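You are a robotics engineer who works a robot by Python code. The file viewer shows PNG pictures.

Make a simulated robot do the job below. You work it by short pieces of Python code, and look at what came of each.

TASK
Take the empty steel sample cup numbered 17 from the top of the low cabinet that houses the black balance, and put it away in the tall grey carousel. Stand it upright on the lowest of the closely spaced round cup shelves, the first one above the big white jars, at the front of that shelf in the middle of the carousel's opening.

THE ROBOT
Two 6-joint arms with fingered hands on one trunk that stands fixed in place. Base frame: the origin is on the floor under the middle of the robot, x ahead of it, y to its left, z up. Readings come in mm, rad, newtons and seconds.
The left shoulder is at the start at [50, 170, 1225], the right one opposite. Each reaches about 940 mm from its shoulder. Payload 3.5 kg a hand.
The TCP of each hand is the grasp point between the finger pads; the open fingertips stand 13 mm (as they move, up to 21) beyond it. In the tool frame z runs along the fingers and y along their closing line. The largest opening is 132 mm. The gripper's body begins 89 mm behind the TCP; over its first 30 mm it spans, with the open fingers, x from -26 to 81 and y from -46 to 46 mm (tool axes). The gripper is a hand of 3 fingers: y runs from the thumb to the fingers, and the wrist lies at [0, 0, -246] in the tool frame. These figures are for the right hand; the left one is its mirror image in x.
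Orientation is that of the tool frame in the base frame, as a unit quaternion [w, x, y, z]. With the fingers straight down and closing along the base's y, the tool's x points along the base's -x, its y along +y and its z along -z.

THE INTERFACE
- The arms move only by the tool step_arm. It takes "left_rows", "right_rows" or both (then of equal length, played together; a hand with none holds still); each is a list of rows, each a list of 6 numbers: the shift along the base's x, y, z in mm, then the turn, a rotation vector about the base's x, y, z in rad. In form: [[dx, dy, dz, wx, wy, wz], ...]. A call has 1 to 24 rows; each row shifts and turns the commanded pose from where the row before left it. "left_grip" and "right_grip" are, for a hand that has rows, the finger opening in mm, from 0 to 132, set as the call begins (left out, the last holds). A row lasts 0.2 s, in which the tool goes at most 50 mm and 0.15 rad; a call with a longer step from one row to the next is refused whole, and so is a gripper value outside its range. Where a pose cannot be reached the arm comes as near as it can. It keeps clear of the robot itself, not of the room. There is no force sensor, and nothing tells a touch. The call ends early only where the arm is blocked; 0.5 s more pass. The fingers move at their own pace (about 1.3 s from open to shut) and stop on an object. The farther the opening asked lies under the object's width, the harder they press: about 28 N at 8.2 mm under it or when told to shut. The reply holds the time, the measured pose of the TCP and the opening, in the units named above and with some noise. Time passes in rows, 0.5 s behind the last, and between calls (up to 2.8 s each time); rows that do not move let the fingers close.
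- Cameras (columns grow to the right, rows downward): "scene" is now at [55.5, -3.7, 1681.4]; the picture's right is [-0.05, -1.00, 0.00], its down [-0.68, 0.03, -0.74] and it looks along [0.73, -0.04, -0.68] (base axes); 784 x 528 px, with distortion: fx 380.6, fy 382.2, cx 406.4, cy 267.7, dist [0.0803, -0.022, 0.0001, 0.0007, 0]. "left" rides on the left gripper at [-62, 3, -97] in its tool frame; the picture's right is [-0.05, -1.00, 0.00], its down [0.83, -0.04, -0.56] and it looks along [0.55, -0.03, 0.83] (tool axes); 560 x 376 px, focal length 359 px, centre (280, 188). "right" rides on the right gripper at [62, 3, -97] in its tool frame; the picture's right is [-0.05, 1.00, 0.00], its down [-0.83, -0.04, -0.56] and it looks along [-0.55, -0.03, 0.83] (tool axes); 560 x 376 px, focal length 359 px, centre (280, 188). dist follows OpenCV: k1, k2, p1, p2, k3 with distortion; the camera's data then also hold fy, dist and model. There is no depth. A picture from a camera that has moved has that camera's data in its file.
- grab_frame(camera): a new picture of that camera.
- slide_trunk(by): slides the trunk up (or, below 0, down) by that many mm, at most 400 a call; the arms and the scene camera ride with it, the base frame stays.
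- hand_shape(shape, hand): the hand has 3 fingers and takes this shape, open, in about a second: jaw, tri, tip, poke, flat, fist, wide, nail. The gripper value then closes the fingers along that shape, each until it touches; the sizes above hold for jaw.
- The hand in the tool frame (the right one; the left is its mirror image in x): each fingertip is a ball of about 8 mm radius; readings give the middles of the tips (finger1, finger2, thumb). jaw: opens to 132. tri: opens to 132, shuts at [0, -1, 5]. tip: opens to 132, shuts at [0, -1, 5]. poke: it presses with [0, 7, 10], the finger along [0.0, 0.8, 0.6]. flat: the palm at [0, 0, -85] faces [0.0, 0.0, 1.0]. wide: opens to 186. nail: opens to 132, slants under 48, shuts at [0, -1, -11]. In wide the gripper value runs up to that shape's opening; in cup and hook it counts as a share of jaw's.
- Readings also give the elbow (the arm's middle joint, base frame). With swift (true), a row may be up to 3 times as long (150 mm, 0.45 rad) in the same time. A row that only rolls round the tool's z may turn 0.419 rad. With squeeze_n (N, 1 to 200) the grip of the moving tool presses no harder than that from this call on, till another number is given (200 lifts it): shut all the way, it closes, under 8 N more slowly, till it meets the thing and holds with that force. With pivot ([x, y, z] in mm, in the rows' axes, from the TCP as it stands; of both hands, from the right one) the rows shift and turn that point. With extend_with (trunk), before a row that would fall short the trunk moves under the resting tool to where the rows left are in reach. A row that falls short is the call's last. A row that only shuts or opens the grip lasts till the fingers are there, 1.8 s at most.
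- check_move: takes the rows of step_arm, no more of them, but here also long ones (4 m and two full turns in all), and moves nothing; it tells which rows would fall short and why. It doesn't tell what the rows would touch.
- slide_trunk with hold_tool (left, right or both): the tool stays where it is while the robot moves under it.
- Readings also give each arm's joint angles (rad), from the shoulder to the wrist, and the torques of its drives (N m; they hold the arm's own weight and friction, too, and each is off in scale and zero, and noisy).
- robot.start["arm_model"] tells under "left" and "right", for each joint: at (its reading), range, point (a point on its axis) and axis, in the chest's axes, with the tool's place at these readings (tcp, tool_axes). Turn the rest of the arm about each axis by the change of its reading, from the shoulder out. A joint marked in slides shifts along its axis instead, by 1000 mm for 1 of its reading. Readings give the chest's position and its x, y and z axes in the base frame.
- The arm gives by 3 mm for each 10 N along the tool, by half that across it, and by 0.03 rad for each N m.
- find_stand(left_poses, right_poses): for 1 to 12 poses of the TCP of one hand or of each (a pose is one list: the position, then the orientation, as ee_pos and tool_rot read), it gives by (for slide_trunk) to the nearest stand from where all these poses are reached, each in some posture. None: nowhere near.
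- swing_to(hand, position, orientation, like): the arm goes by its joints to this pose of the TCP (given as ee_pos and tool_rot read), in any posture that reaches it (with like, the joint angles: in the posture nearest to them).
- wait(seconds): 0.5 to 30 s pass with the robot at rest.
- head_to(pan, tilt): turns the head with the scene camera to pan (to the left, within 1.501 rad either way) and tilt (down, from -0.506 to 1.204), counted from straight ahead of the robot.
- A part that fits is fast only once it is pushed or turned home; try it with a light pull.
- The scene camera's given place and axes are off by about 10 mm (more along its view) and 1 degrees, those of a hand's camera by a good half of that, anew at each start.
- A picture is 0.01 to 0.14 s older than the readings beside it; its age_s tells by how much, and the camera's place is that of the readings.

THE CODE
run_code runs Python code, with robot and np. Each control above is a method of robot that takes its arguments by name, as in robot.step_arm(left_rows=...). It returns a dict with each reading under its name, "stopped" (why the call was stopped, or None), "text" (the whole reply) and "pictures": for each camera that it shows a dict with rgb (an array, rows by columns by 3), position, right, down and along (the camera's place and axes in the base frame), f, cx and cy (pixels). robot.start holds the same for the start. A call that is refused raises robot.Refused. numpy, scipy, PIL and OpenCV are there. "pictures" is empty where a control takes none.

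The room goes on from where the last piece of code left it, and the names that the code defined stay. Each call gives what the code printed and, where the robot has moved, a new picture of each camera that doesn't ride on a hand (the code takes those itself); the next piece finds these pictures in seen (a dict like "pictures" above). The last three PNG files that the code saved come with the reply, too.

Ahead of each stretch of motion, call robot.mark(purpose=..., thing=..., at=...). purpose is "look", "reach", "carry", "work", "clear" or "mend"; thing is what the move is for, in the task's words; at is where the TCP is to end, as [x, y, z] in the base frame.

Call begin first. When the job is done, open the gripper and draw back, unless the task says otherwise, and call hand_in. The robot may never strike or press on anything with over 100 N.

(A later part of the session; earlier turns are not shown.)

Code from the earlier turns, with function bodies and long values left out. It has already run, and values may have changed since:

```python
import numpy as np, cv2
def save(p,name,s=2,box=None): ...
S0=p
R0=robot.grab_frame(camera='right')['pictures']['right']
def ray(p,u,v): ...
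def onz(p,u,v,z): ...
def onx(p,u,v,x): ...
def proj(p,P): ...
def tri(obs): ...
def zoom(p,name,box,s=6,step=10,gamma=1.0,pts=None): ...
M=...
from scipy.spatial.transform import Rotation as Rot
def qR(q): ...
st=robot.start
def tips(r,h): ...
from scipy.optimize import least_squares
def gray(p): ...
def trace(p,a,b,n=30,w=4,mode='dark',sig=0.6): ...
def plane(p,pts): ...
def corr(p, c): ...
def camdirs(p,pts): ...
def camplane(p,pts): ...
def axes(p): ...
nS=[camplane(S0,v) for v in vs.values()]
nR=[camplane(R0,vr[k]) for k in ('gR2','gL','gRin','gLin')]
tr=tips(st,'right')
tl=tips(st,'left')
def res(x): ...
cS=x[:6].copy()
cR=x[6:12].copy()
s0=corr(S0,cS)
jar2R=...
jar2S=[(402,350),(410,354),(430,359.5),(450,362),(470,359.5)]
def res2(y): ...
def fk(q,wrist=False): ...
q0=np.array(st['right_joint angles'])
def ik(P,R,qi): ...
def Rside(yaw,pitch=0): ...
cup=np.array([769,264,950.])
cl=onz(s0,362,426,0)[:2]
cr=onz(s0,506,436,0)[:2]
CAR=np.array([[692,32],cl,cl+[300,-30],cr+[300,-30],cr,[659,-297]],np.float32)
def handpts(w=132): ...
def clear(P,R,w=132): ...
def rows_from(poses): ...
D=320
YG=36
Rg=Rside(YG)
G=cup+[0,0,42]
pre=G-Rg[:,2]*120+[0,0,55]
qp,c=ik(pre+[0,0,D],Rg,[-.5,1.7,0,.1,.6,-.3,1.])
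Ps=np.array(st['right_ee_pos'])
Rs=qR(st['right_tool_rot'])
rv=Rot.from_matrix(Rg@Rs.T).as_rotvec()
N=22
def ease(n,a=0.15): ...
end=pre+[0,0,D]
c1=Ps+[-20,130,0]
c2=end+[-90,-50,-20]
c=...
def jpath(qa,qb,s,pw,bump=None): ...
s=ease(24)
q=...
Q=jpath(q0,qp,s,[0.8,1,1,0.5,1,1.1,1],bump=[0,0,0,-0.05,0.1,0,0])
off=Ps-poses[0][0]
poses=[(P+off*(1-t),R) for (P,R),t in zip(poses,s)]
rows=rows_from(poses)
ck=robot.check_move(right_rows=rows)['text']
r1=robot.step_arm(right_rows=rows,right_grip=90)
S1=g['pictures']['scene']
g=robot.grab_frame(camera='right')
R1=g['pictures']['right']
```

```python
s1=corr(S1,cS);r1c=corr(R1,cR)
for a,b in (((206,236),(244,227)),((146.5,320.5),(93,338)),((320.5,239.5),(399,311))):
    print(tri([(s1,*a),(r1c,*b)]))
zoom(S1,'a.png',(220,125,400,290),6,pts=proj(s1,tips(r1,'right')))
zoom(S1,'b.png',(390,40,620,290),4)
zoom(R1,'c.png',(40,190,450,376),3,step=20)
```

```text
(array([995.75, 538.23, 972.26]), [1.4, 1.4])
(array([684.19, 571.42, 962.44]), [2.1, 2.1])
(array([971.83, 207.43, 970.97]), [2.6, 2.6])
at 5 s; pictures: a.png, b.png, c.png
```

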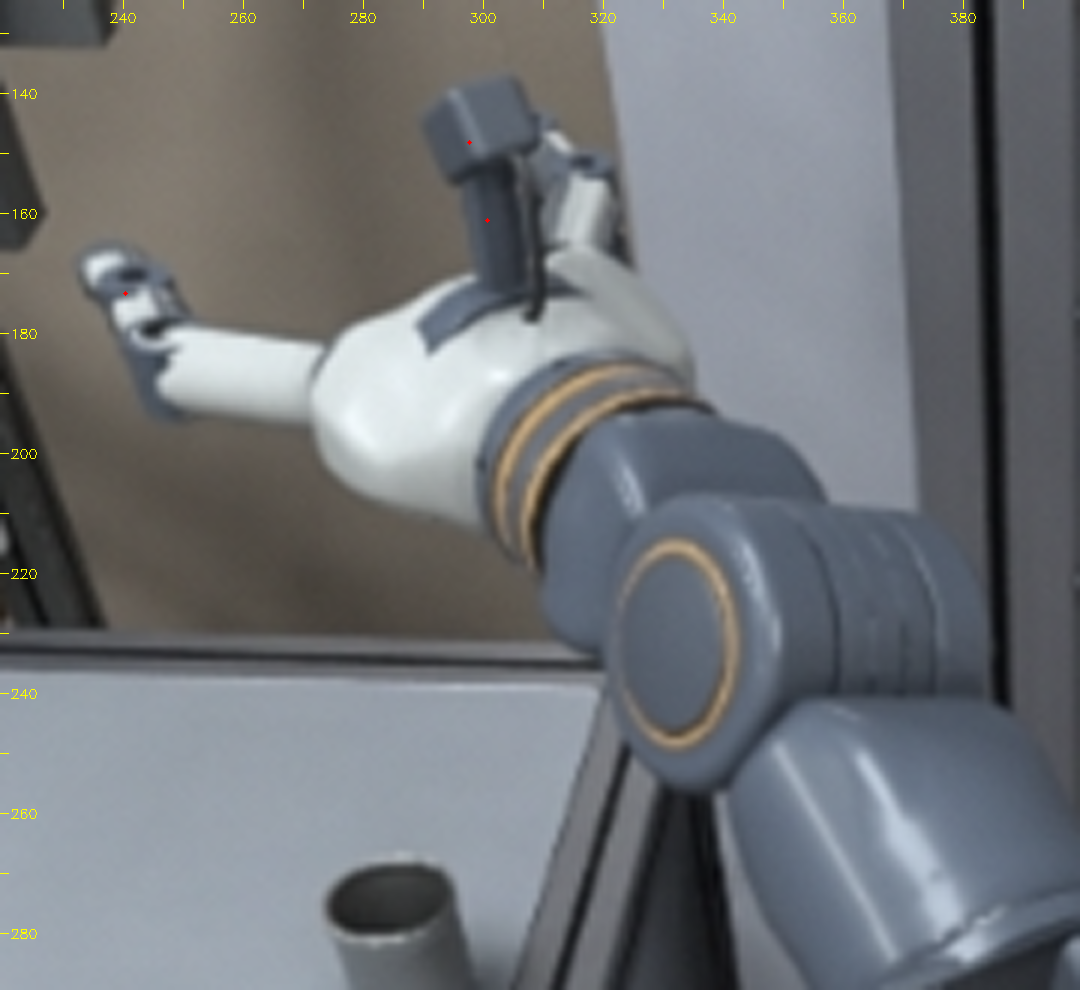

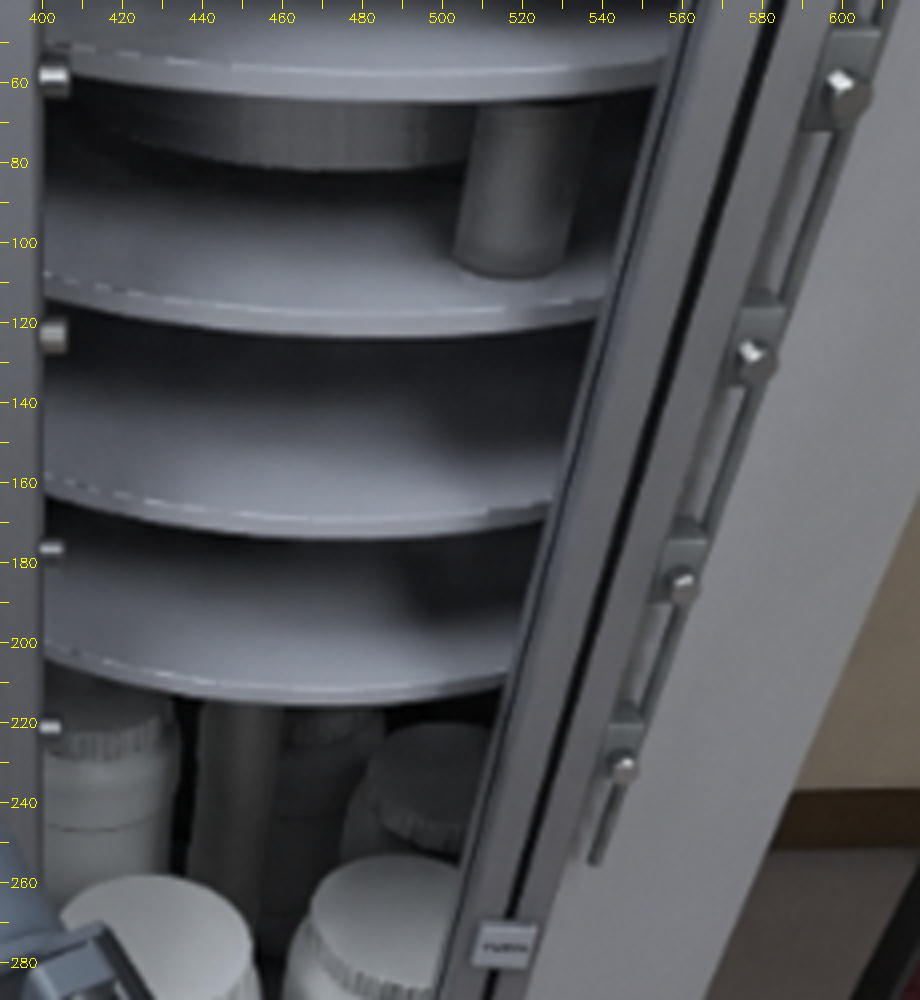

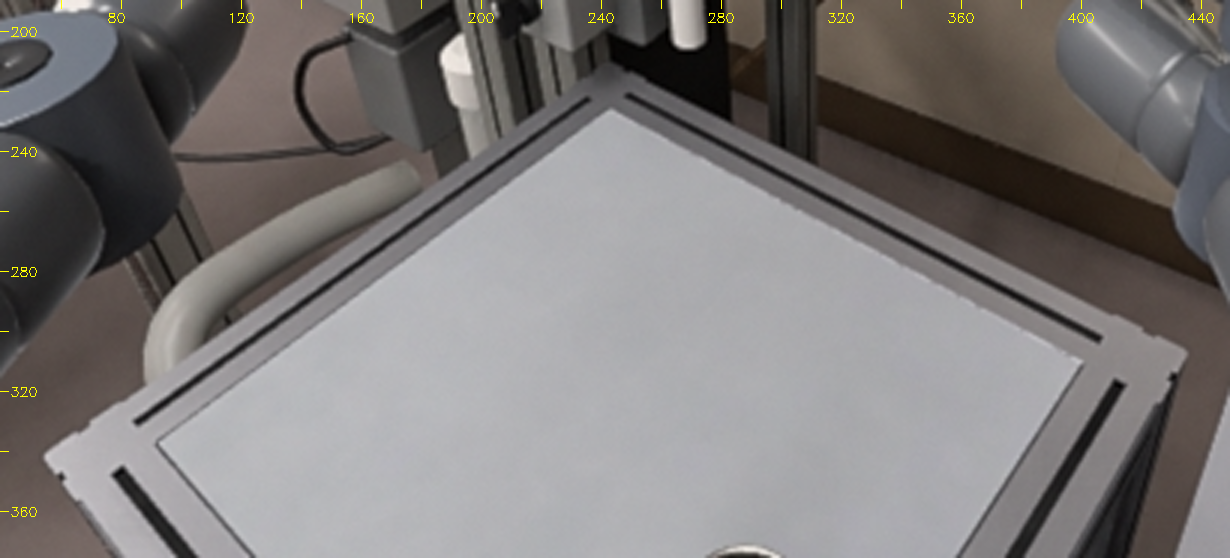

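```python
robot.mark(purpose='reach',thing='steel sample cup 17',at=[672.,196.,1066.])
r2=robot.slide_trunk(by=-300);print(r2['text'])
S2=robot.grab_frame(camera='scene')['pictures']['scene']
R2=robot.grab_frame(camera='right')['pictures']['right']
save(S2,'a.png',2);save(R2,'b.png',2)
```

```text
time: 9.5
left_ee_pos: [413.7, 567.8, 916.6]
left_tool_rot: [0.0, 0.0, 1.0, -0.001]
left_width: 132.1
left_shape: jaw
left_fingertips: [[-12.2, 73.0, 4.9], [12.9, 73.5, 4.6], [0.1, -75.1, 4.1]]
left_joint angles: [0.829, 1.984, 0.0, 0.169, 0.0, -1.984, 0.742]
left_joint torques: [-0.01, 14.24, -0.37, 13.77, -0.01, 0.02, -0.08]
left_elbow: [351.1, 501.6, 1124.4]
right_ee_pos: [671.8, 194.8, 1066.7]
right_tool_rot: [-0.218, 0.673, 0.221, 0.671]
right_width: 87.9
right_shape: jaw
right_fingertips: [[12.2, 52.7, 6.0], [-11.8, 53.1, 5.2], [-0.5, -54.1, 3.2]]
right_joint angles: [-0.48, 1.861, 0.0, 0.075, 0.48, -0.326, 1.11]
right_joint torques: [0.97, 11.83, 0.33, 7.08, 0.19, 1.03, -0.05]
right_elbow: [384.9, 3.3, 1040.3]
trunk travel left (down, up): [-410.0, 300.0]
chest position: [1.0, 1.3, 927.6]
chest axes: [[1.0, 0.0, -0.0007], [0.0, 1.0, -0.0008], [0.0007, 0.0008, 1.0]]
head pan, tilt: [-0.049, 0.744]
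at 9 s; pictures: scene, a.png, b.png
```

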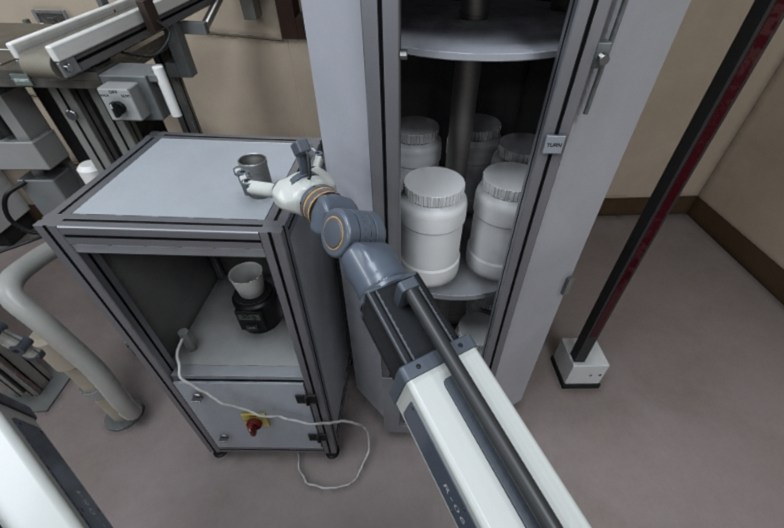

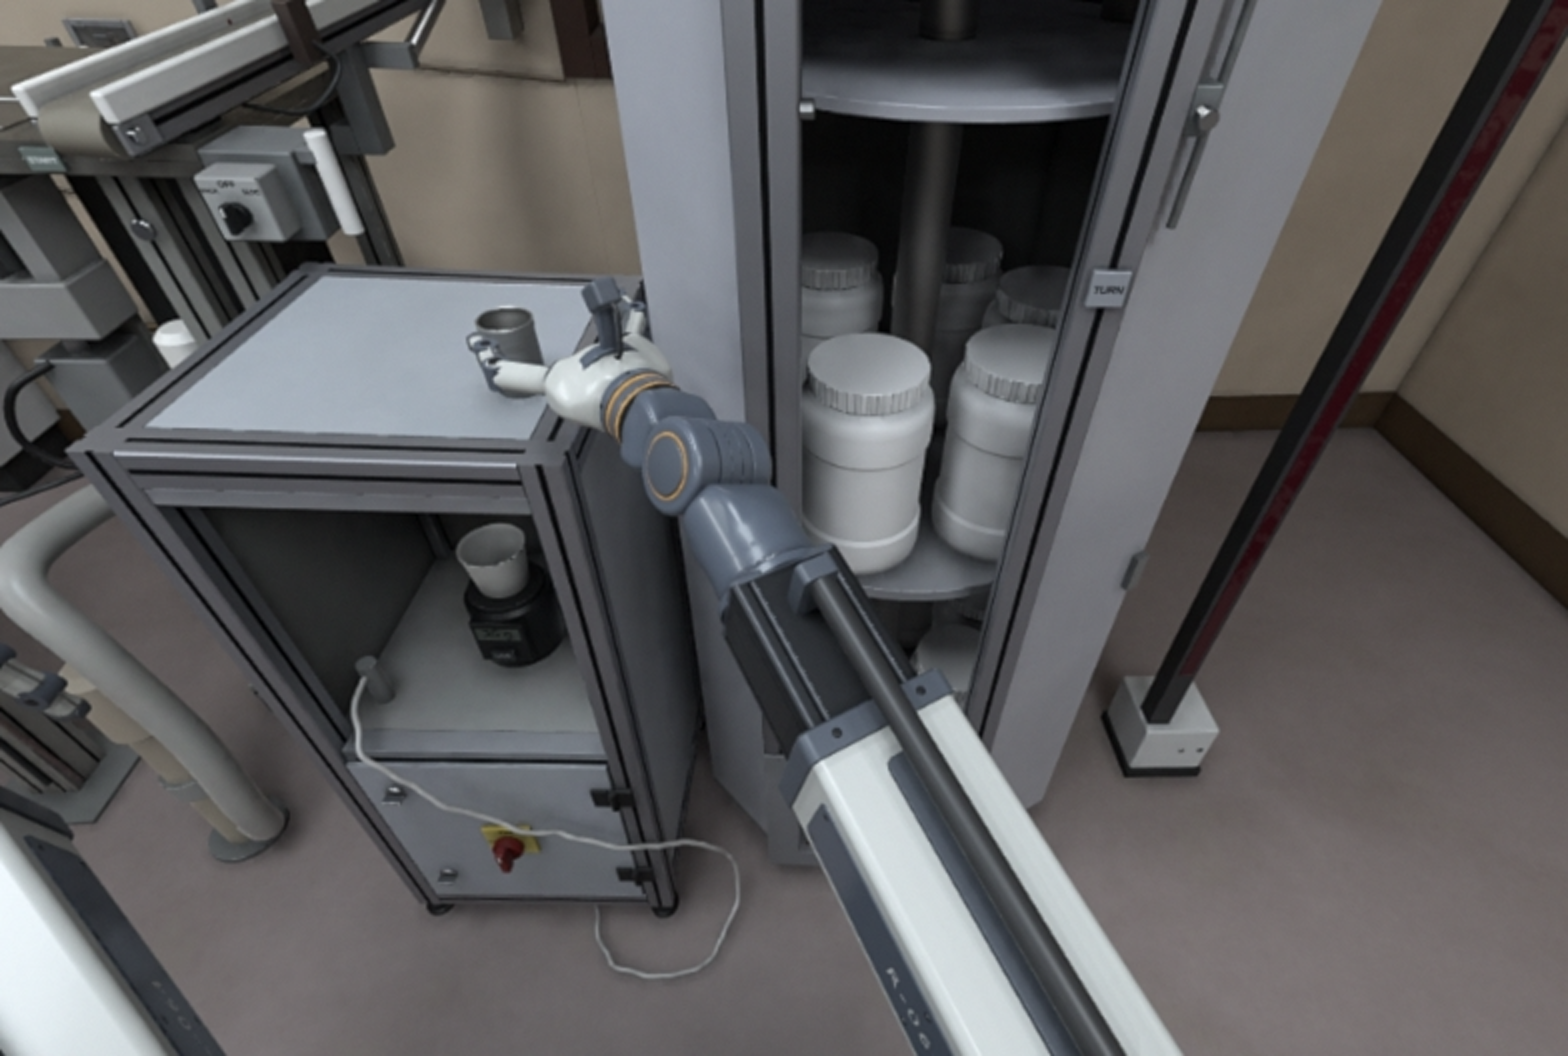

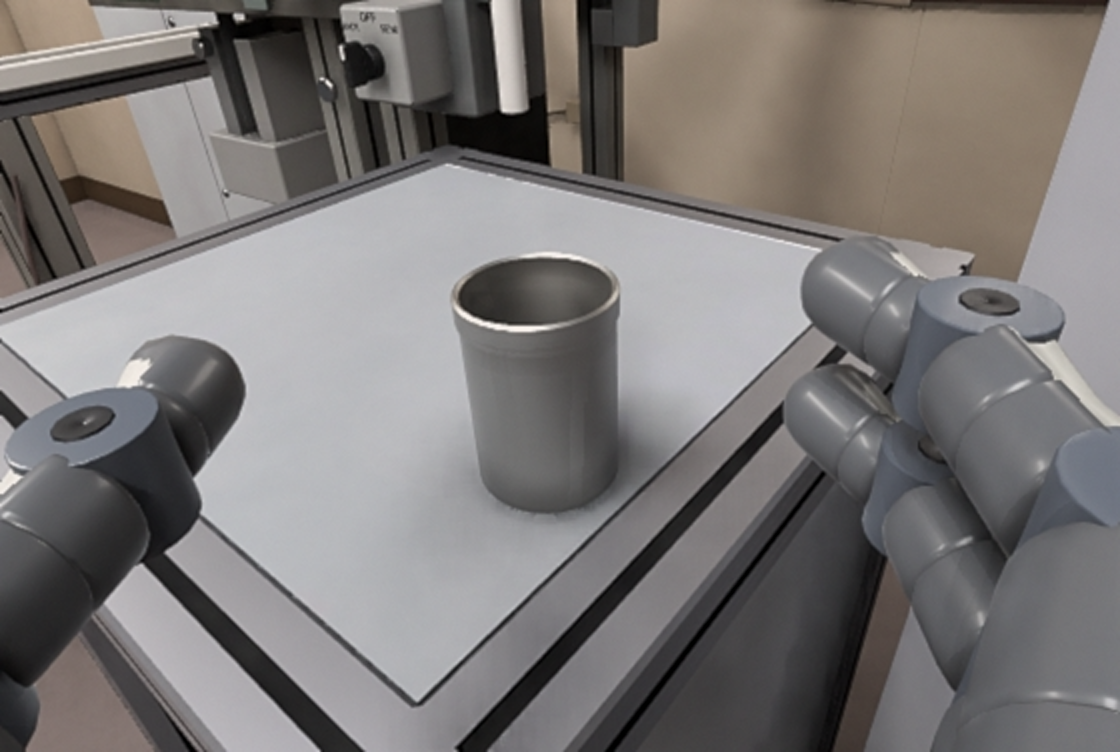

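```python
for n,p in (('S1',S1),('S2',S2),('R1',R1),('R2',R2)): print(n,p['position'],p['right'],p['down'],p['along'])
zoom(S2,'a.png',(25,120,305,250),5)
zoom(S1,'b.png',(110,220,345,345),6)
zoom(S2,'c.png',(390,0,630,170),6)
```

```text
S1 [  55.4   -3.2 1681.4] [-0.05 -1.    0.  ] [-0.68  0.03 -0.74] [ 0.73 -0.04 -0.68]
S2 [  55.1   -3.5 1383.8] [-0.05 -1.    0.  ] [-0.68  0.03 -0.74] [ 0.73 -0.04 -0.68]
R1 [ 594.7  135.  1428.8] [ 0.59 -0.81 -0.05] [-0.48 -0.3  -0.83] [ 0.65  0.51 -0.56]
R2 [ 593.9  134.9 1129.2] [ 0.59 -0.81 -0.05] [-0.48 -0.29 -0.83] [ 0.65  0.51 -0.56]
at 9 s; pictures: a.png, b.png, c.png
```

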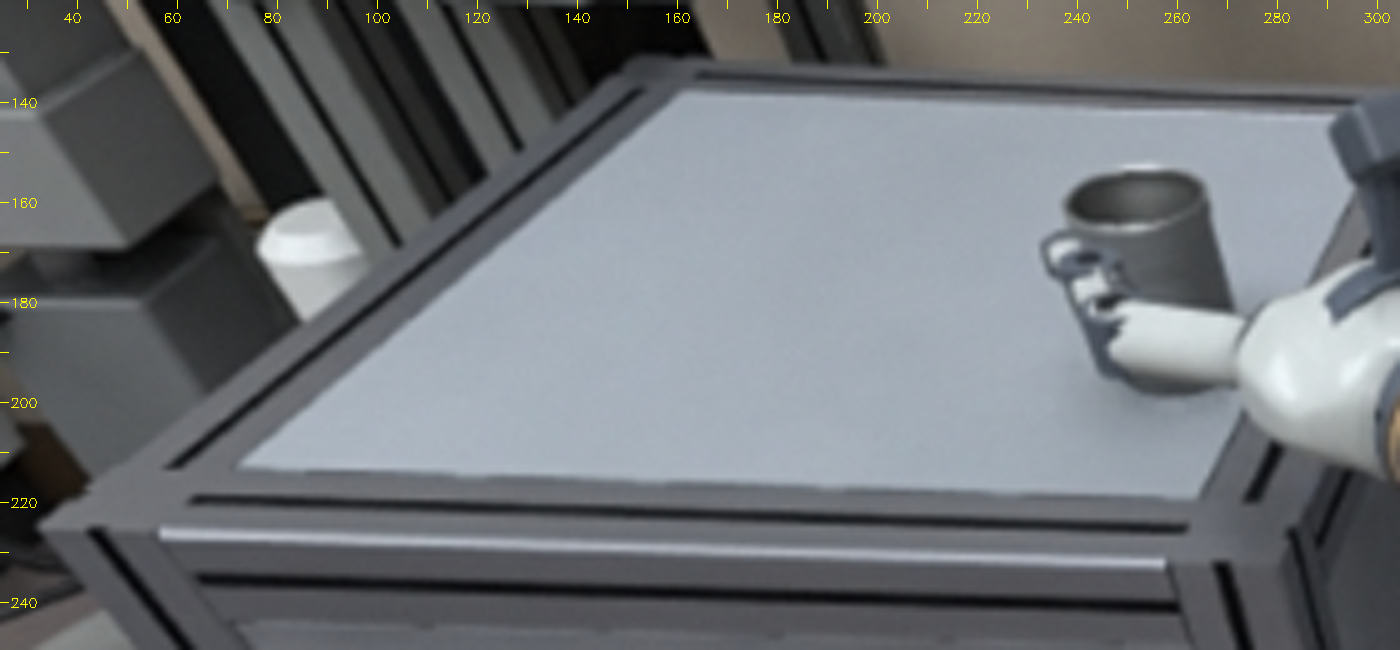

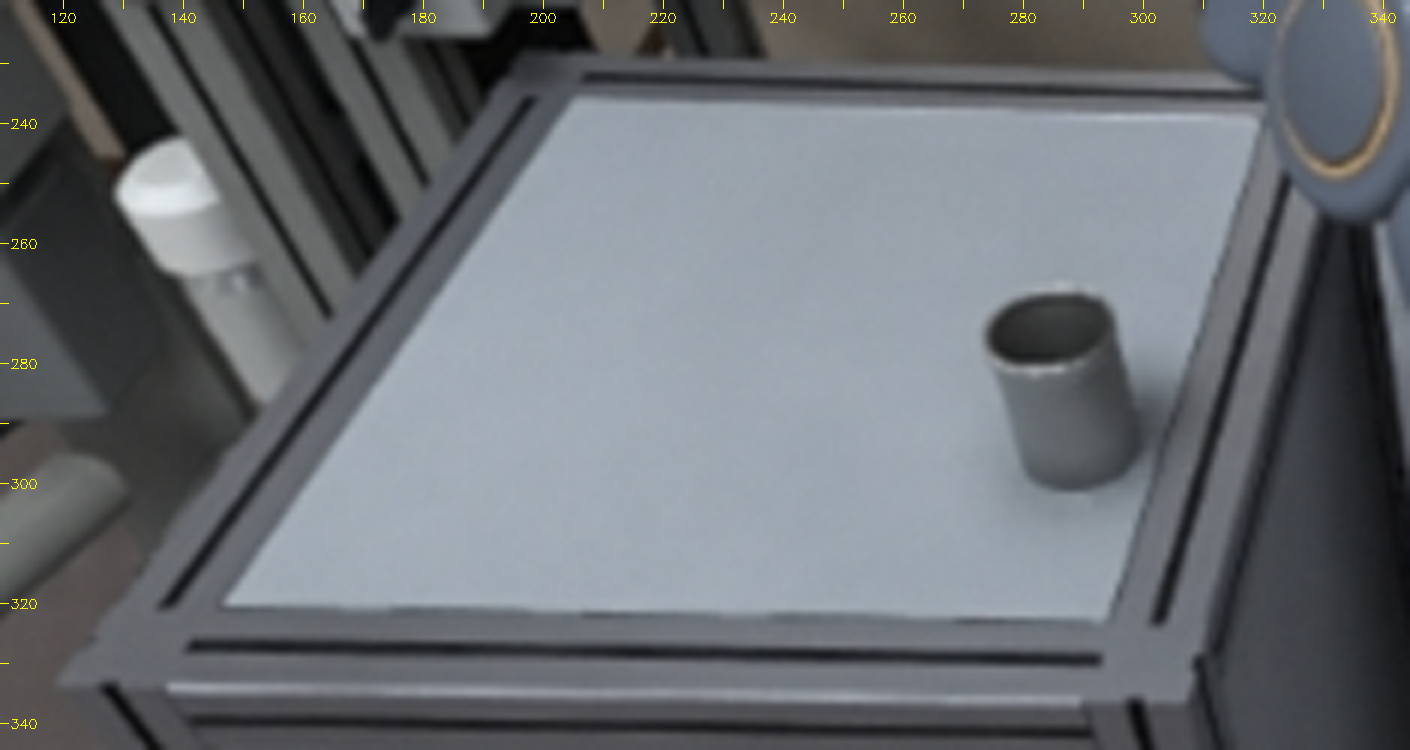

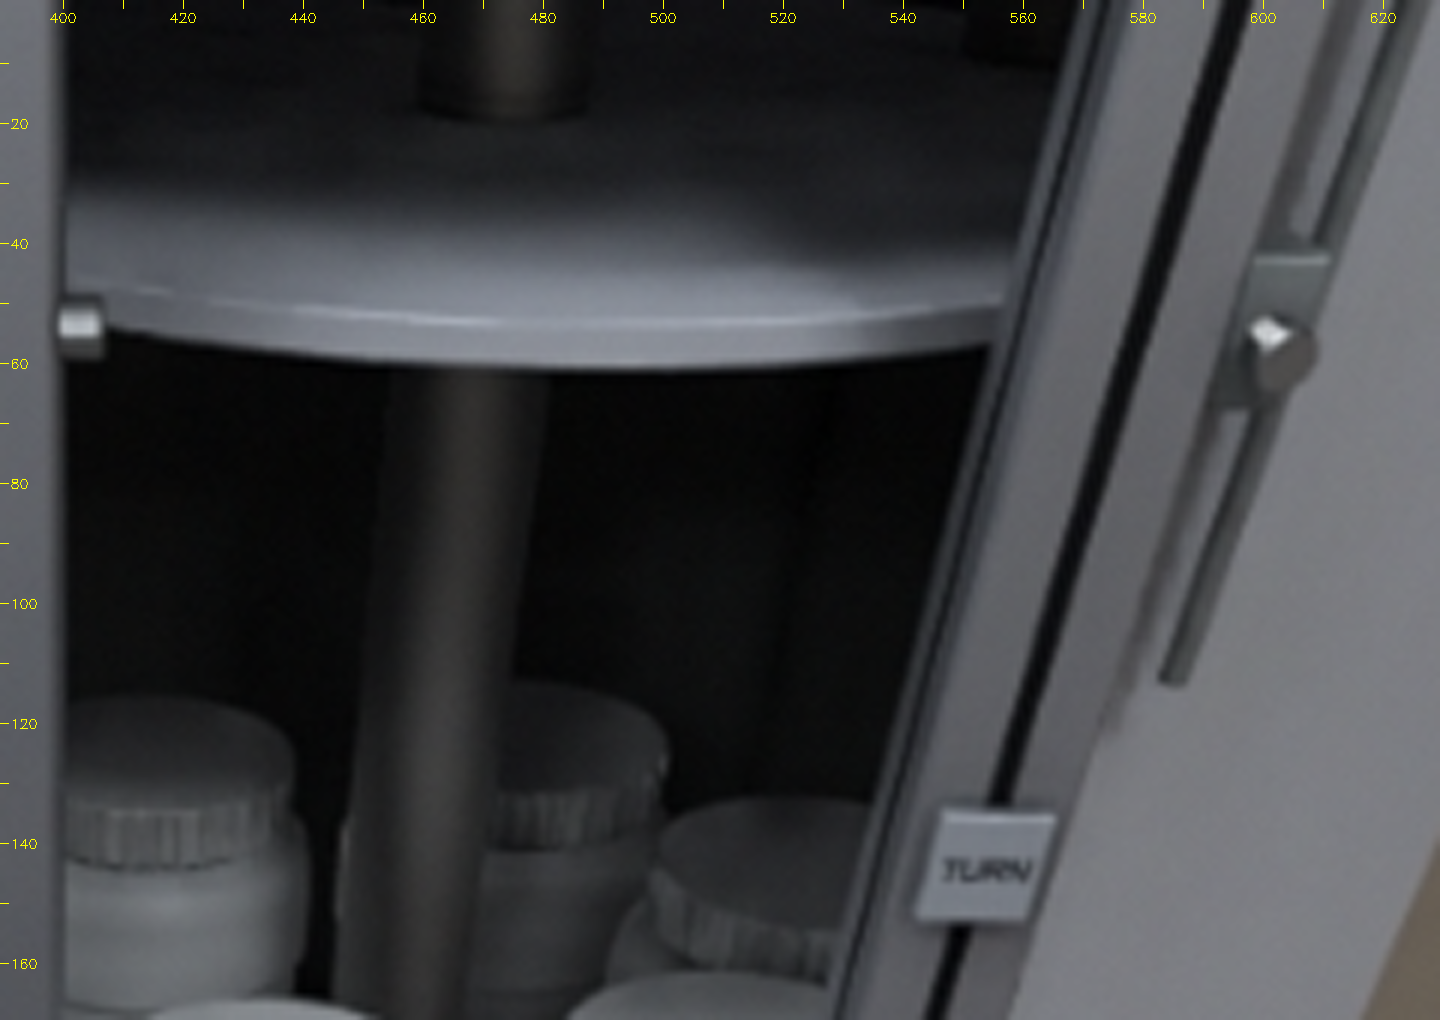

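```python
zoom(R2,'a.png',(200,60,340,270),6)
zoom(R2,'b.png',(0,0,300,200),5)
zoom(R1,'c.png',(130,100,330,260),7)
```

```text
at 9 s; pictures: a.png, b.png, c.png
```

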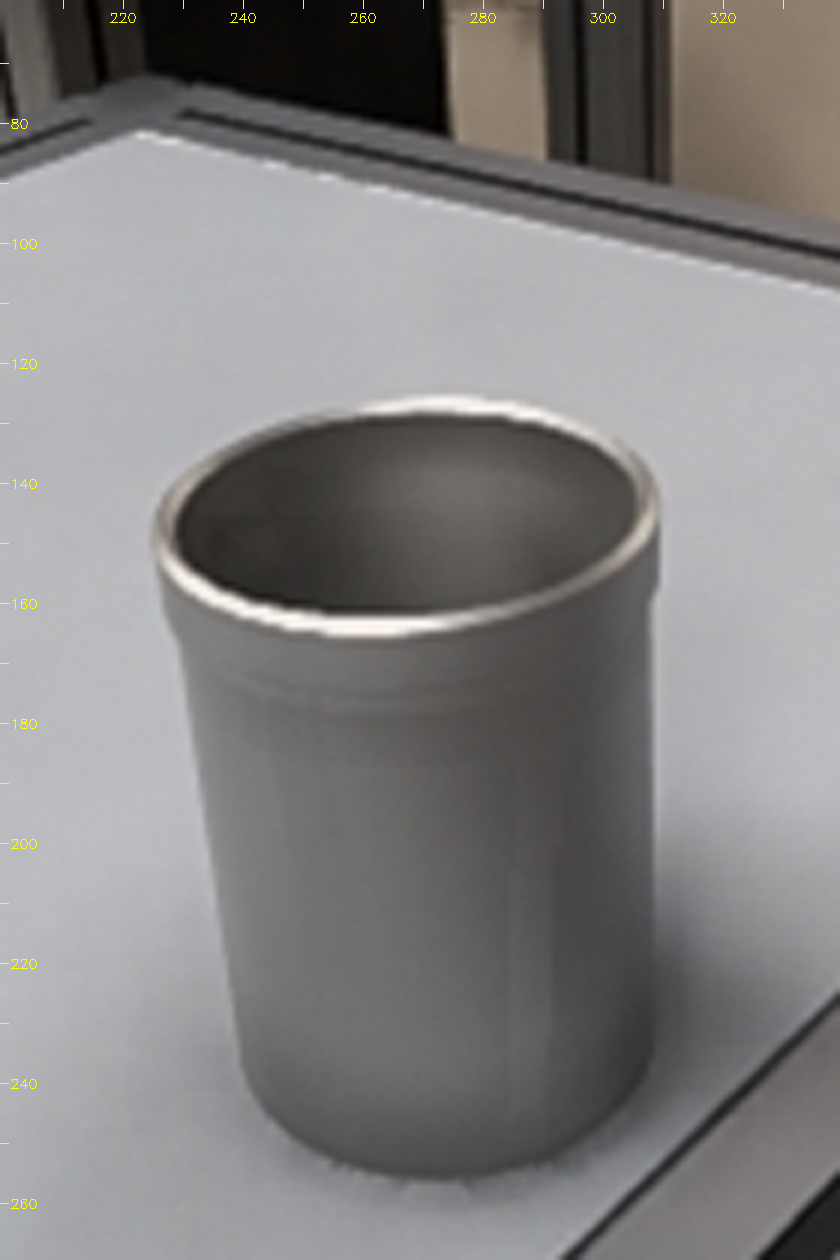

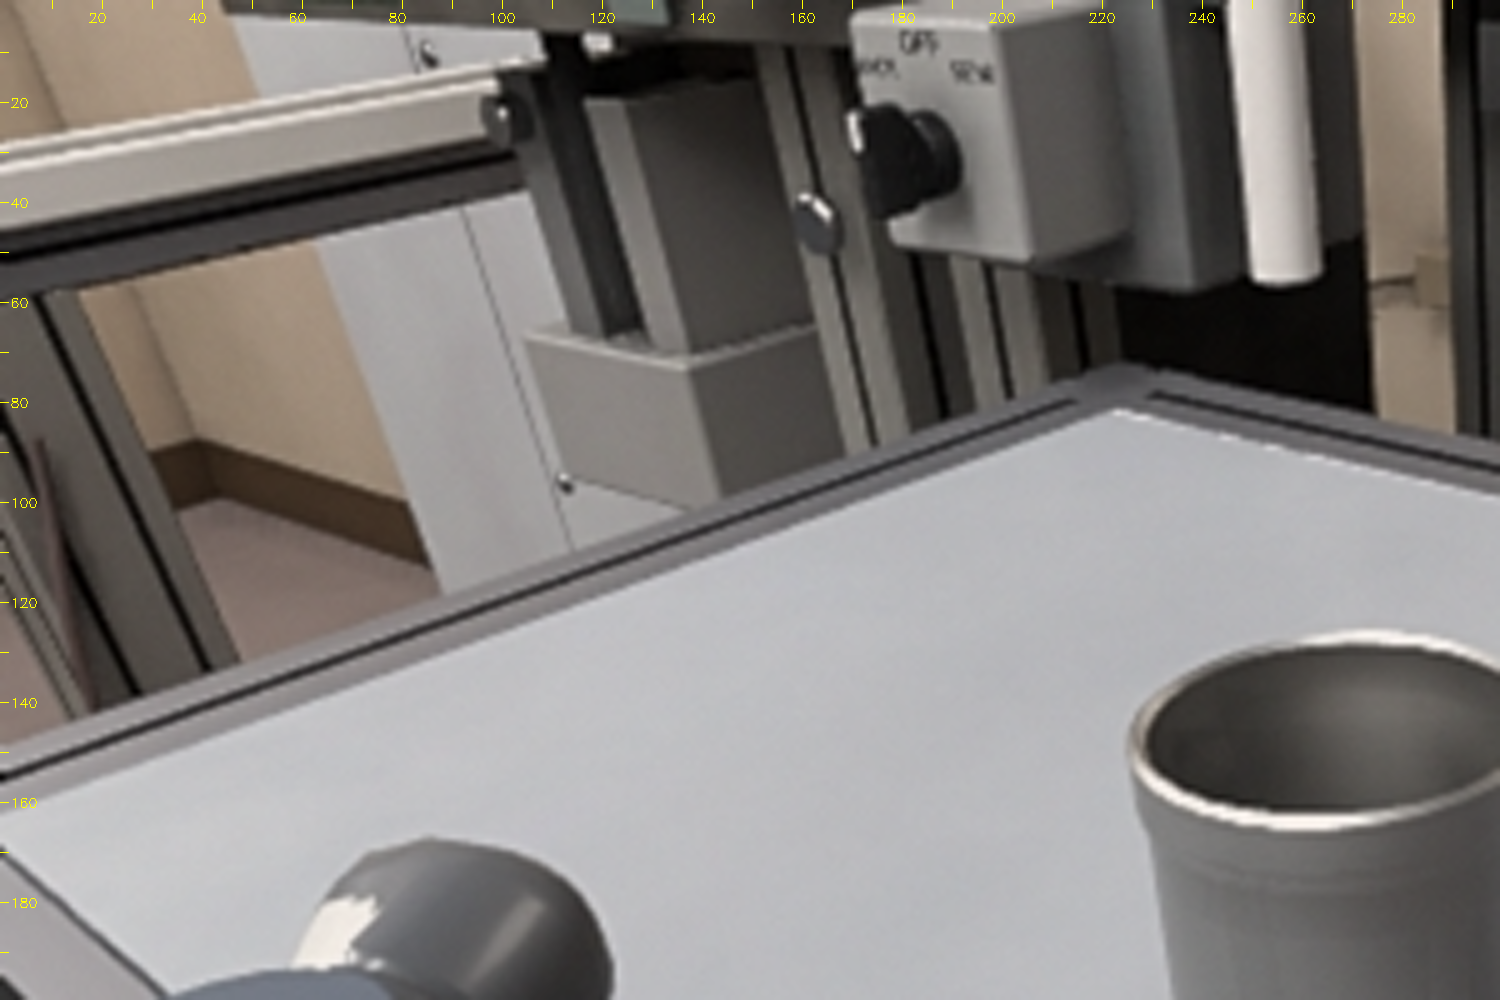

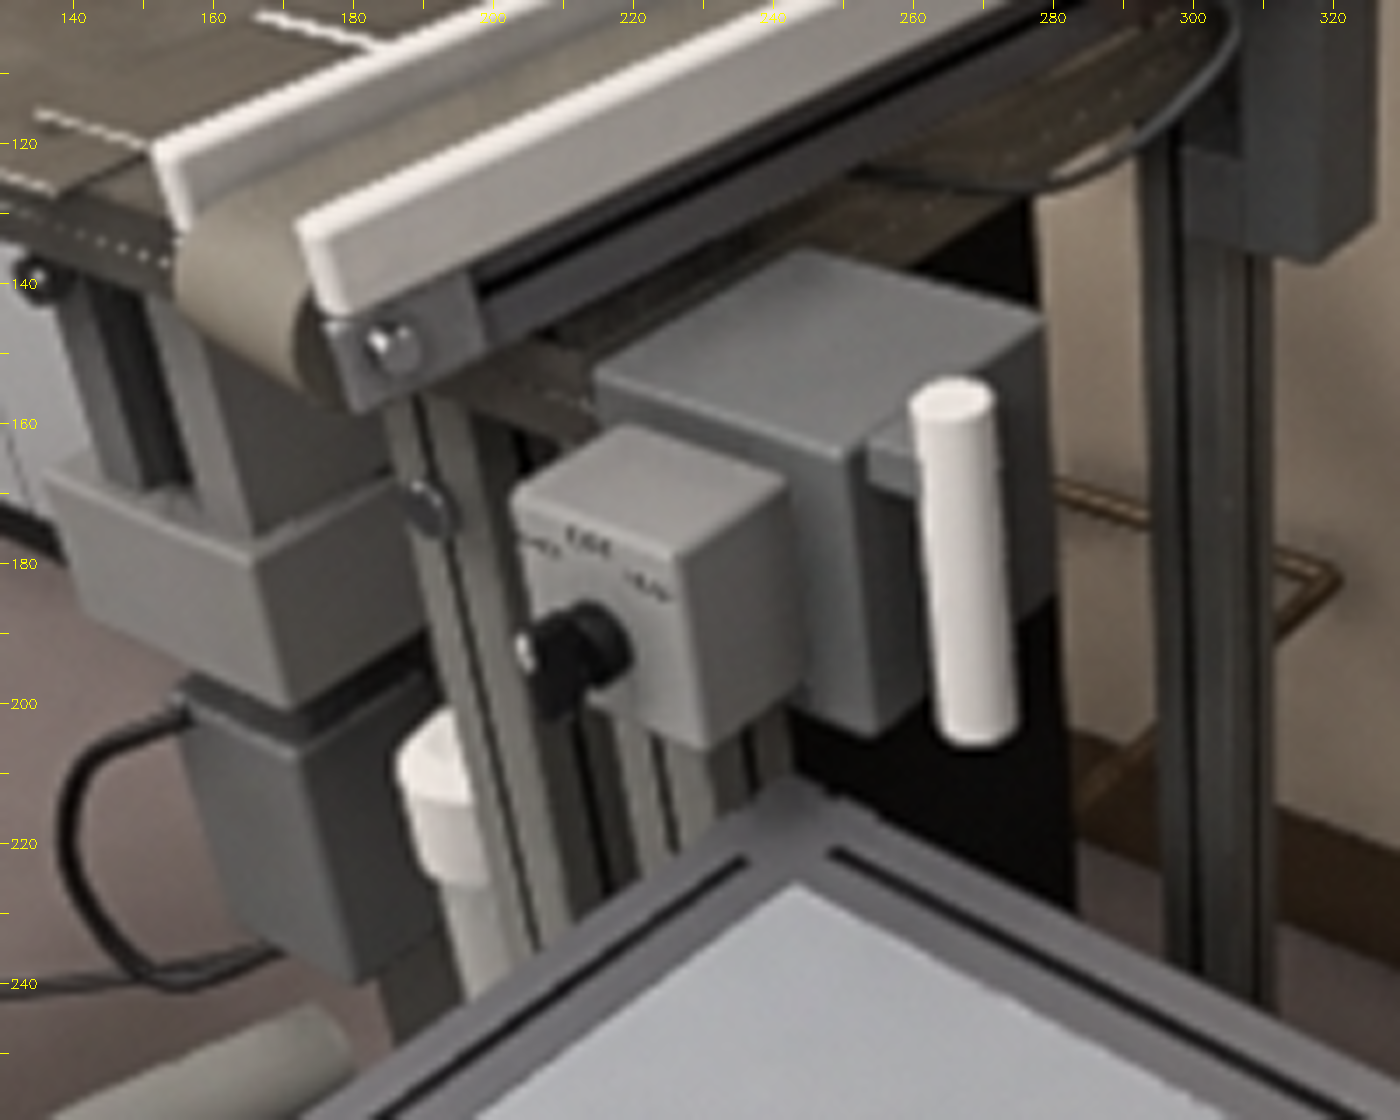

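```python
def trace_curve(p,pts,mode,w=2.5,per=4,sig=0.6):
    pts=np.array(pts,float);out=[]
    for a,b in zip(pts[:-1],pts[1:]):
        d=(b-a)/per;o=trace(p,a+d/2,b-d/2,n=per,w=w,mode=mode,sig=sig)
        if len(o): out.append(o)
    return np.vstack(out)
E={}
E['s1b_S2']=trace_curve(S2,[(410,54),(430,57),(460,60),(490,61),(520,60.3),(550,57.3)],'down')
E['s1t_S2']=trace_curve(S2,[(425,49),(445,51.3),(470,53),(495,53.3),(520,52.6)],'bright',w=2)
E['s1b_S1']=trace_curve(S1,[(403,204.5),(420,210),(440,214),(460,215.5),(485,215),(512,211)],'down')
E['s1t_S1']=trace_curve(S1,[(414,204.5),(430,208),(445,210.5),(465,211.7),(485,211)],'bright',w=2)
E['s2b_S1']=trace_curve(S1,[(403,163.7),(420,168.3),(440,172),(460,173.7),(480,174),(500,173),(522,170)],'down')
E['s2t_S1']=trace_curve(S1,[(419.5,163),(438,166.7),(451,168),(462,169),(480,169.3),(500,168.3)],'bright',w=2)
E['rimin_R2']=trace_curve(R2,[(228.3,148),(233,139.5),(245,132),(260,128.5),(275,128),(290,130.5),(302,137),(305.5,144),(301,151.5),(290,157.5),(275,161),(260,161.8),(245,159.5),(233,154.5),(228.3,148)],'down',per=2)
E['bot_R2']=trace_curve(R2,[(242,242),(248,249),(258,253.7),(272,255.7),(286,253.5),(298,247),(305,240)],'up',per=2)
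E['rimin_S2']=trace_curve(S2,[(238.3,161),(242,156),(250,153.5),(259,153.7),(264,157),(261,161.5),(253,164.2),(244,164.2)],'down',per=1,w=2)
E['rimin_S1']=trace_curve(S1,[(274,275.5),(277,271),(283,268.7),(290,269),(293.5,272.5),(291,277),(285,279.8),(278,279.5),(274,275.5)],'down',per=1,w=2)
for k,v in E.items(): print(k,len(v))
zoom(S2,'a.png',(390,30,570,80),8,pts=np.vstack([E['s1b_S2'],E['s1t_S2']]))
zoom(S1,'b.png',(390,150,540,225),8,pts=np.vstack([E[k] for k in ('s1b_S1','s1t_S1','s2b_S1','s2t_S1')]))
zoom(R2,'c.png',(215,115,320,265),6,pts=np.vstack([E['rimin_R2'],E['bot_R2']]))
```

```text
code6:7: RuntimeWarning: invalid value encountered in divide
  a=np.array(a,float);b=np.array(b,float);t=(b-a)/np.linalg.norm(b-a);nn=np.array([-t[1],t[0]])
Traceback (most recent call last):
  File "code19", line 17, in <module>
    E['rimin_S2']=trace_curve(S2,[(238.3,161),(242,156),(250,153.5),(259,153.7),(264,157),(261,161.5),(253,164.2),(244,164.2)],'down',per=1,w=2)
                  ~~~~~~~~~~~^^^^^^^^^^^^^^^^^^^^^^^^^^^^^^^^^^^^^^^^^^^^^^^^^^^^^^^^^^^^^^^^^^^^^^^^^^^^^^^^^^^^^^^^^^^^^^^^^^^^^^^^^^^^^^^^^^^
  File "code19", line 7, in trace_curve
    return np.vstack(out)
           ~~~~~~~~~^^^^^
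ValueError: need at least one array to concatenate
at 9 s; pictures: none, as the robot has not moved
```

```python
E['rimin_S2']=trace_curve(S2,[(238.3,161),(242,156),(250,153.5),(259,153.7),(264,157),(261,161.5),(253,164.2),(244,164.2)],'down',per=2,w=2)
E['rimin_S1']=trace_curve(S1,[(274,275.5),(277,271),(283,268.7),(290,269),(293.5,272.5),(291,277),(285,279.8),(278,279.5),(274,275.5)],'down',per=2,w=2)
E['rimout_R2']=np.array([(224.8,148),(309.4,144),(273,125.3),(259,165.7)])
E['bot_S1']=np.array([(280.3,298),(284,300.7),(289,301.4),(295,299.8),(299,295.7)])
E['bot_S2']=np.array([(253,197.3),(260,198.2),(267,196.8)])
zoom(S2,'a.png',(390,30,570,80),8,pts=np.vstack([E['s1b_S2'],E['s1t_S2']]))
zoom(S1,'b.png',(390,150,540,225),8,pts=np.vstack([E[k] for k in ('s1b_S1','s1t_S1','s2b_S1','s2t_S1')]))
zoom(R2,'c.png',(215,115,320,265),6,pts=np.vstack([E['rimin_R2'],E['bot_R2']]))
IM=dict(S0=S0,S1=S1,S2=S2,R0=R0,R1=R1,R2=R2)
PT=dict(
 BL=dict(S1=(205,235.5),S2=(160.5,137.3),R1=(243.2,225.6),R2=(222.8,81)),
 FL=dict(S1=(146.5,320.3),S2=(72.1,212.7),R1=(92.2,336.8)),
 FR=dict(S1=(294,323.2),S2=(263.9,219.1),R2=(207.5,351)),
 BR=dict(S0=(320.6,239.2),R1=(400.5,309.5)),
 gFRf=dict(S1=(293,329.5),S2=(262.1,224.9)),gFRs=dict(S1=(302.5,323.7),S2=(274.7,219.7)),
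 gFLs=dict(S1=(136.8,320.8),S2=(58.7,213.1),R1=(84.8,330.8)),gFLf=dict(S1=(140.8,327.2),S2=(62.7,219.3),R1=(78.8,346.2)),
 gBLs=dict(S1=(198.3,235.7),S2=(152.9,137.3),R1=(235.9,222.2),R2=(214.7,79.7)),gBLb=dict(S1=(206.5,232.3),S2=(163.9,134.5),R1=(248.2,221.1),R2=(229.5,78.3)),
 turn=dict(S1=(515.6,276),S2=(553.75,144.2),R0=(139.5,217.2)),rod=dict(S1=(538,255.5),S2=(584.8,113.5)),knob=dict(S1=(545.8,232),S2=(603.7,59.5)),sens=dict(S1=(401.8,221.3),S2=(402.8,53.5)),
 off=dict(R2=(183.3,7.9),R1=(213.6,177.1),S2=(112.5,91.5)),
 **{k:dict(S0=M[k][0],R0=M[k][1]) for k in ('dotL','dotR','plLo','plLi','plRi','plRo')})
VL=[('S0',n) for n in nS]+[('R0',n) for n in nR]
for nm,p,lines in (('S2',S2,[((379,4),(384,230),'dark'),((595,4),(557,130),'dark'),((549,156),(487,360),'dark'),((270,236),(324,405),'dark'),((47,228),(170,372),'dark'),((303,5),(319,130),'edge'),((689,5),(577,275),'edge')]),
                   ('S1',S1,[((379,14),(385,225),'dark'),((590,16),(519,266),'dark'),((300,340),(332,455),'dark'),((129,336),(208,436),'dark'),((689,5),(585,243),'edge')])):
    for a,b,m in lines:
        t=trace(p,a,b,mode=m,w=3.5);print(nm,plane(p,t)[1:]);VL.append((nm,camplane(p,t)))
CIRC=[] # (image, pts, centre-key, radius-key, z-key, sigma px)
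for k,z in (('s1b','z1b'),('s1t','z1t'),('s2b','z2b'),('s2t','z2t')):
    for im in ('S1','S2'):
        if k+'_'+im in E: CIRC.append((im,E[k+'_'+im],'car','Rs',z,0.6))
for im in ('S1','S2','R2'):
    CIRC.append((im,E['rimin_'+im],'cup','rin','zrim',0.8));CIRC.append((im,E['bot_'+im],'cup','rb','zbot',0.8))
CIRC.append(('R2',E['rimout_R2'],'cup','rout','zrim',0.8))
CIRC+=[('R0',np.array(jar2R),'car','Rs','zj2',1.5),('S0',np.array(jar2S),'car','Rs','zj2',1.5)]
SC=dict(carx=1000,cary=-185,Rs=270,z1b=1215,z1t=1225,z2b=1315,z2t=1325,cupx=750,cupy=257,rin=23,rout=25,rb=24,zrim=1040,zbot=968,zj2=660)
TIP=[('S0',tr[:2],[[444.5,274],[442,265]],1.5),('S0',tl[2:],[[38,353]],2.5),('S1',tips(r1,'right')[2:],[[237.5,169.7]],1.5),('S2',tips(r2,'right')[2:],[[237.5,169.7]],1.5),
     ('R0',tr,[[499,143],[478,203],[33,200]],8),('R2',tips(r2,'right'),[[429,146],[417,205],[91,197]],6)]
def ndirs(p,pts):
    pts=np.array(pts,float).reshape(-1,2)
    if 'dist' in p:
        K=np.array([[p['f'],0,p['cx']],[0,p['fy'],p['cy']],[0,0,1]])
        xy=cv2.undistortPointsIter(pts[:,None,:],K,np.array(p['dist'],float),None,None,(3,100,1e-9))[:,0]
    else: xy=(pts-[p['cx'],p['cy']])/p['f']
    return np.c_[xy,np.ones(len(xy))]
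def circres(p,nd,c,R,z):
    A=axes(p);o=p['position']
    def f(n):
        d=n@A.T;X=o+d*((z-o[2])/d[:,2])[:,None];return np.hypot(X[:,0]-c[0],X[:,1]-c[1])-R
    e=1/p['f'];f0=f(nd);g=np.hypot(f(nd+[e,0,0])-f0,f(nd+[0,e,0])-f0)
    return f0/g
def bundle(verbose=True,extra=None):
    ims=list(IM);pk=list(PT);sk=list(SC);ni=len(ims)
    nds=[ndirs(IM[c[0]],c[1]) for c in CIRC]
    X0=[tri([(corr(IM[i],cS if i[0]=='S' else cR),*uv) for i,uv in PT[k].items()])[0] for k in pk]
    x0=np.r_[cS,cR,np.zeros(6*ni),np.ravel(X0),[SC[k] for k in sk]]
    def unpack(x):
        C={i:corr(IM[i],(x[:6] if i[0]=='S' else x[6:12])+x[12+6*j:18+6*j]) for j,i in enumerate(ims)}
        b=12+6*ni;P={k:x[b+3*j:b+3*j+3] for j,k in enumerate(pk)};S=dict(zip(sk,x[b+3*len(pk):]));return C,P,S
    def f(x,parts=False):
        C,P,S=unpack(x);o={}
        o['prior']=np.r_[x[:3]/.012,x[3:6]/[7,7,10],x[6:9]/.007,x[9:12]/4]
        o['pose']=np.concatenate([x[12+6*j:18+6*j]/(np.r_[[.0007]*3,[.6]*3] if i[0]=='S' else np.r_[[.002]*3,[.8]*3]) for j,i in enumerate(ims)])
        o['vert']=np.array([(axes(C[i])@n)[2]/0.001 for i,n in VL])
        o['tip']=np.concatenate([((proj(C[i],X)-np.array(uv))/w).ravel() for i,X,uv,w in TIP])
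        for k in pk: o[k]=np.concatenate([(proj(C[i],P[k])[0]-uv)/0.5 for i,uv in PT[k].items()])
        for (i,pts,c,R,z,w),nd in zip(CIRC,nds): o[i+z+R]=circres(C[i],nd,(S[c+'x'],S[c+'y']),S[R],S[z])/w
        zs=np.array([P[k][2] for k in ('BL','FL','FR','BR')]);o['flat']=(zs-zs.mean())/0.5
        o['cupon']=np.array([(S['zbot']-zs.mean()-0.5)/1.0,((S['z2t']-S['z2b'])-(S['z1t']-S['z1b']))/0.3])
        if extra: o['extra']=extra(C,P,S)
        return o if parts else np.concatenate(list(o.values()))
    so=least_squares(f,x0,x_scale='jac',loss='soft_l1',f_scale=1.5);C,P,S=unpack(so.x)
    cov=np.linalg.pinv(so.jac.T@so.jac,rcond=1e-14,hermitian=True);sd=np.sqrt(np.diag(cov))
    if verbose:
        print('cost',so.cost,'S',np.degrees(so.x[:3]),so.x[3:6],'R',np.degrees(so.x[6:9]),so.x[9:12])
        print({k:round(float(np.sqrt((v**2).mean())),1) for k,v in f(so.x,True).items()})
        for k in pk: print(k,P[k])
        print({k:(round(float(S[k]),1),round(float(e),1)) for k,e in zip(sk,sd[-len(sk):])})
        a=len(so.x)-len(sk)+sk.index('z1t');b=len(so.x)-len(sk)+sk.index('zbot');print('dz',S['z1t']-S['zbot'],np.sqrt(cov[a,a]+cov[b,b]-2*cov[a,b]))
    return so.x,C,P,S
xb,C,P,S=bundle()
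```

```text
S2 (np.float64(0.10453638356150052), 29)
S2 (np.float64(0.06996506942626754), 30)
S2 (np.float64(0.046866991071694036), 24)
S2 (np.float64(0.034875971117909174), 16)
S2 (np.float64(0.6190910314777869), 11)
S2 (np.float64(0.10521239608407891), 30)
S2 (np.float64(0.04348777827841839), 13)
S1 (np.float64(0.08759690528355793), 29)
S1 (np.float64(0.04807965857586597), 30)
S1 (np.float64(0.036098566036731734), 29)
S1 (np.float64(0.026312240955054605), 28)
S1 (np.float64(0.048840492661870724), 30)
cost 133.70072791733747 S [ 0.45  0.3  -0.62] [-2.68  1.85  8.4 ] R [0.39 0.15 0.16] [ 6.57 -3.09  0.28]
{'prior': 0.8, 'pose': 0.2, 'vert': 14.0, 'tip': 0.8, 'BL': 0.5, 'FL': 0.4, 'FR': 0.3, 'BR': 0.4, 'gFRf': 0.0, 'gFRs': 0.1, 'gFLs': 0.2, 'gFLf': 0.2, 'gBLs': 0.3, 'gBLb': 0.2, 'turn': 0.4, 'rod': 0.1, 'knob': 0.1, 'sens': 0.1, 'off': 0.2, 'dotL': 0.5, 'dotR': 0.1, 'plLo': 0.2, 'plLi': 0.1, 'plRi': 1.0, 'plRo': 0.1, 'S1z1bRs': 0.3, 'S2z1bRs': 0.1, 'S1z1tRs': 0.4, 'S2z1tRs': 0.3, 'S1z2bRs': 0.1, 'S1z2tRs': 0.3, 'S1zrimrin': 0.5, 'S1zbotrb': 0.2, 'S2zrimrin': 0.3, 'S2zbotrb': 0.4, 'R2zrimrin': 0.7, 'R2zbotrb': 0.3, 'R2zrimrout': 0.8, 'R0zj2Rs': 0.3, 'S0zj2Rs': 0.3, 'flat': 0.0, 'cupon': 0.4}
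BL [1007.16  549.21  960.19]
FL [684.58 570.38 960.16]
FR [660.46 231.71 960.15]
BR [983.52 208.61 960.18]
gFRf [639.31 229.62 962.01]
gFRs [656.3  210.93 961.27]
gFLs [683.97 591.54 959.53]
gFLf [664.77 574.3  959.29]
gBLs [1008.03  568.55  959.43]
gBLb [1023.94  549.68  959.86]
turn [ 659.65 -274.51 1099.24]
rod [ 678.96 -319.46 1140.07]
knob [ 651.71 -306.02 1223.49]
sens [ 696.47  -25.96 1223.76]
off [ 998.    601.79 1065.51]
dotL [696.26 -35.01  82.98]
dotR [ 676.25 -238.42   86.36]
plLo [689.63  32.13 369.58]
plLi [684.04 -18.7  373.58]
plRi [ 662.34 -252.28  372.87]
plRo [ 658.36 -294.01  368.52]
{'carx': (1019.9, 4.4), 'cary': (-186.0, 1.7), 'Rs': (275.5, 3.3), 'z1b': (1201.0, 1.4), 'z1t': (1211.3, 1.4), 'z2b': (1300.0, 1.4), 'z2t': (1310.4, 1.4), 'cupx': (752.9, 1.9), 'cupy': (257.3, 1.2), 'rin': (23.5, 0.2), 'rout': (26.0, 0.4), 'rb': (24.0, 0.7), 'zrim': (1032.6, 1.5), 'zbot': (961.2, 1.8), 'zj2': (653.2, 4.5)}
dz 250.12753247675744 1.4202557684121984
at 9 s; pictures: a.png, b.png, c.png
```

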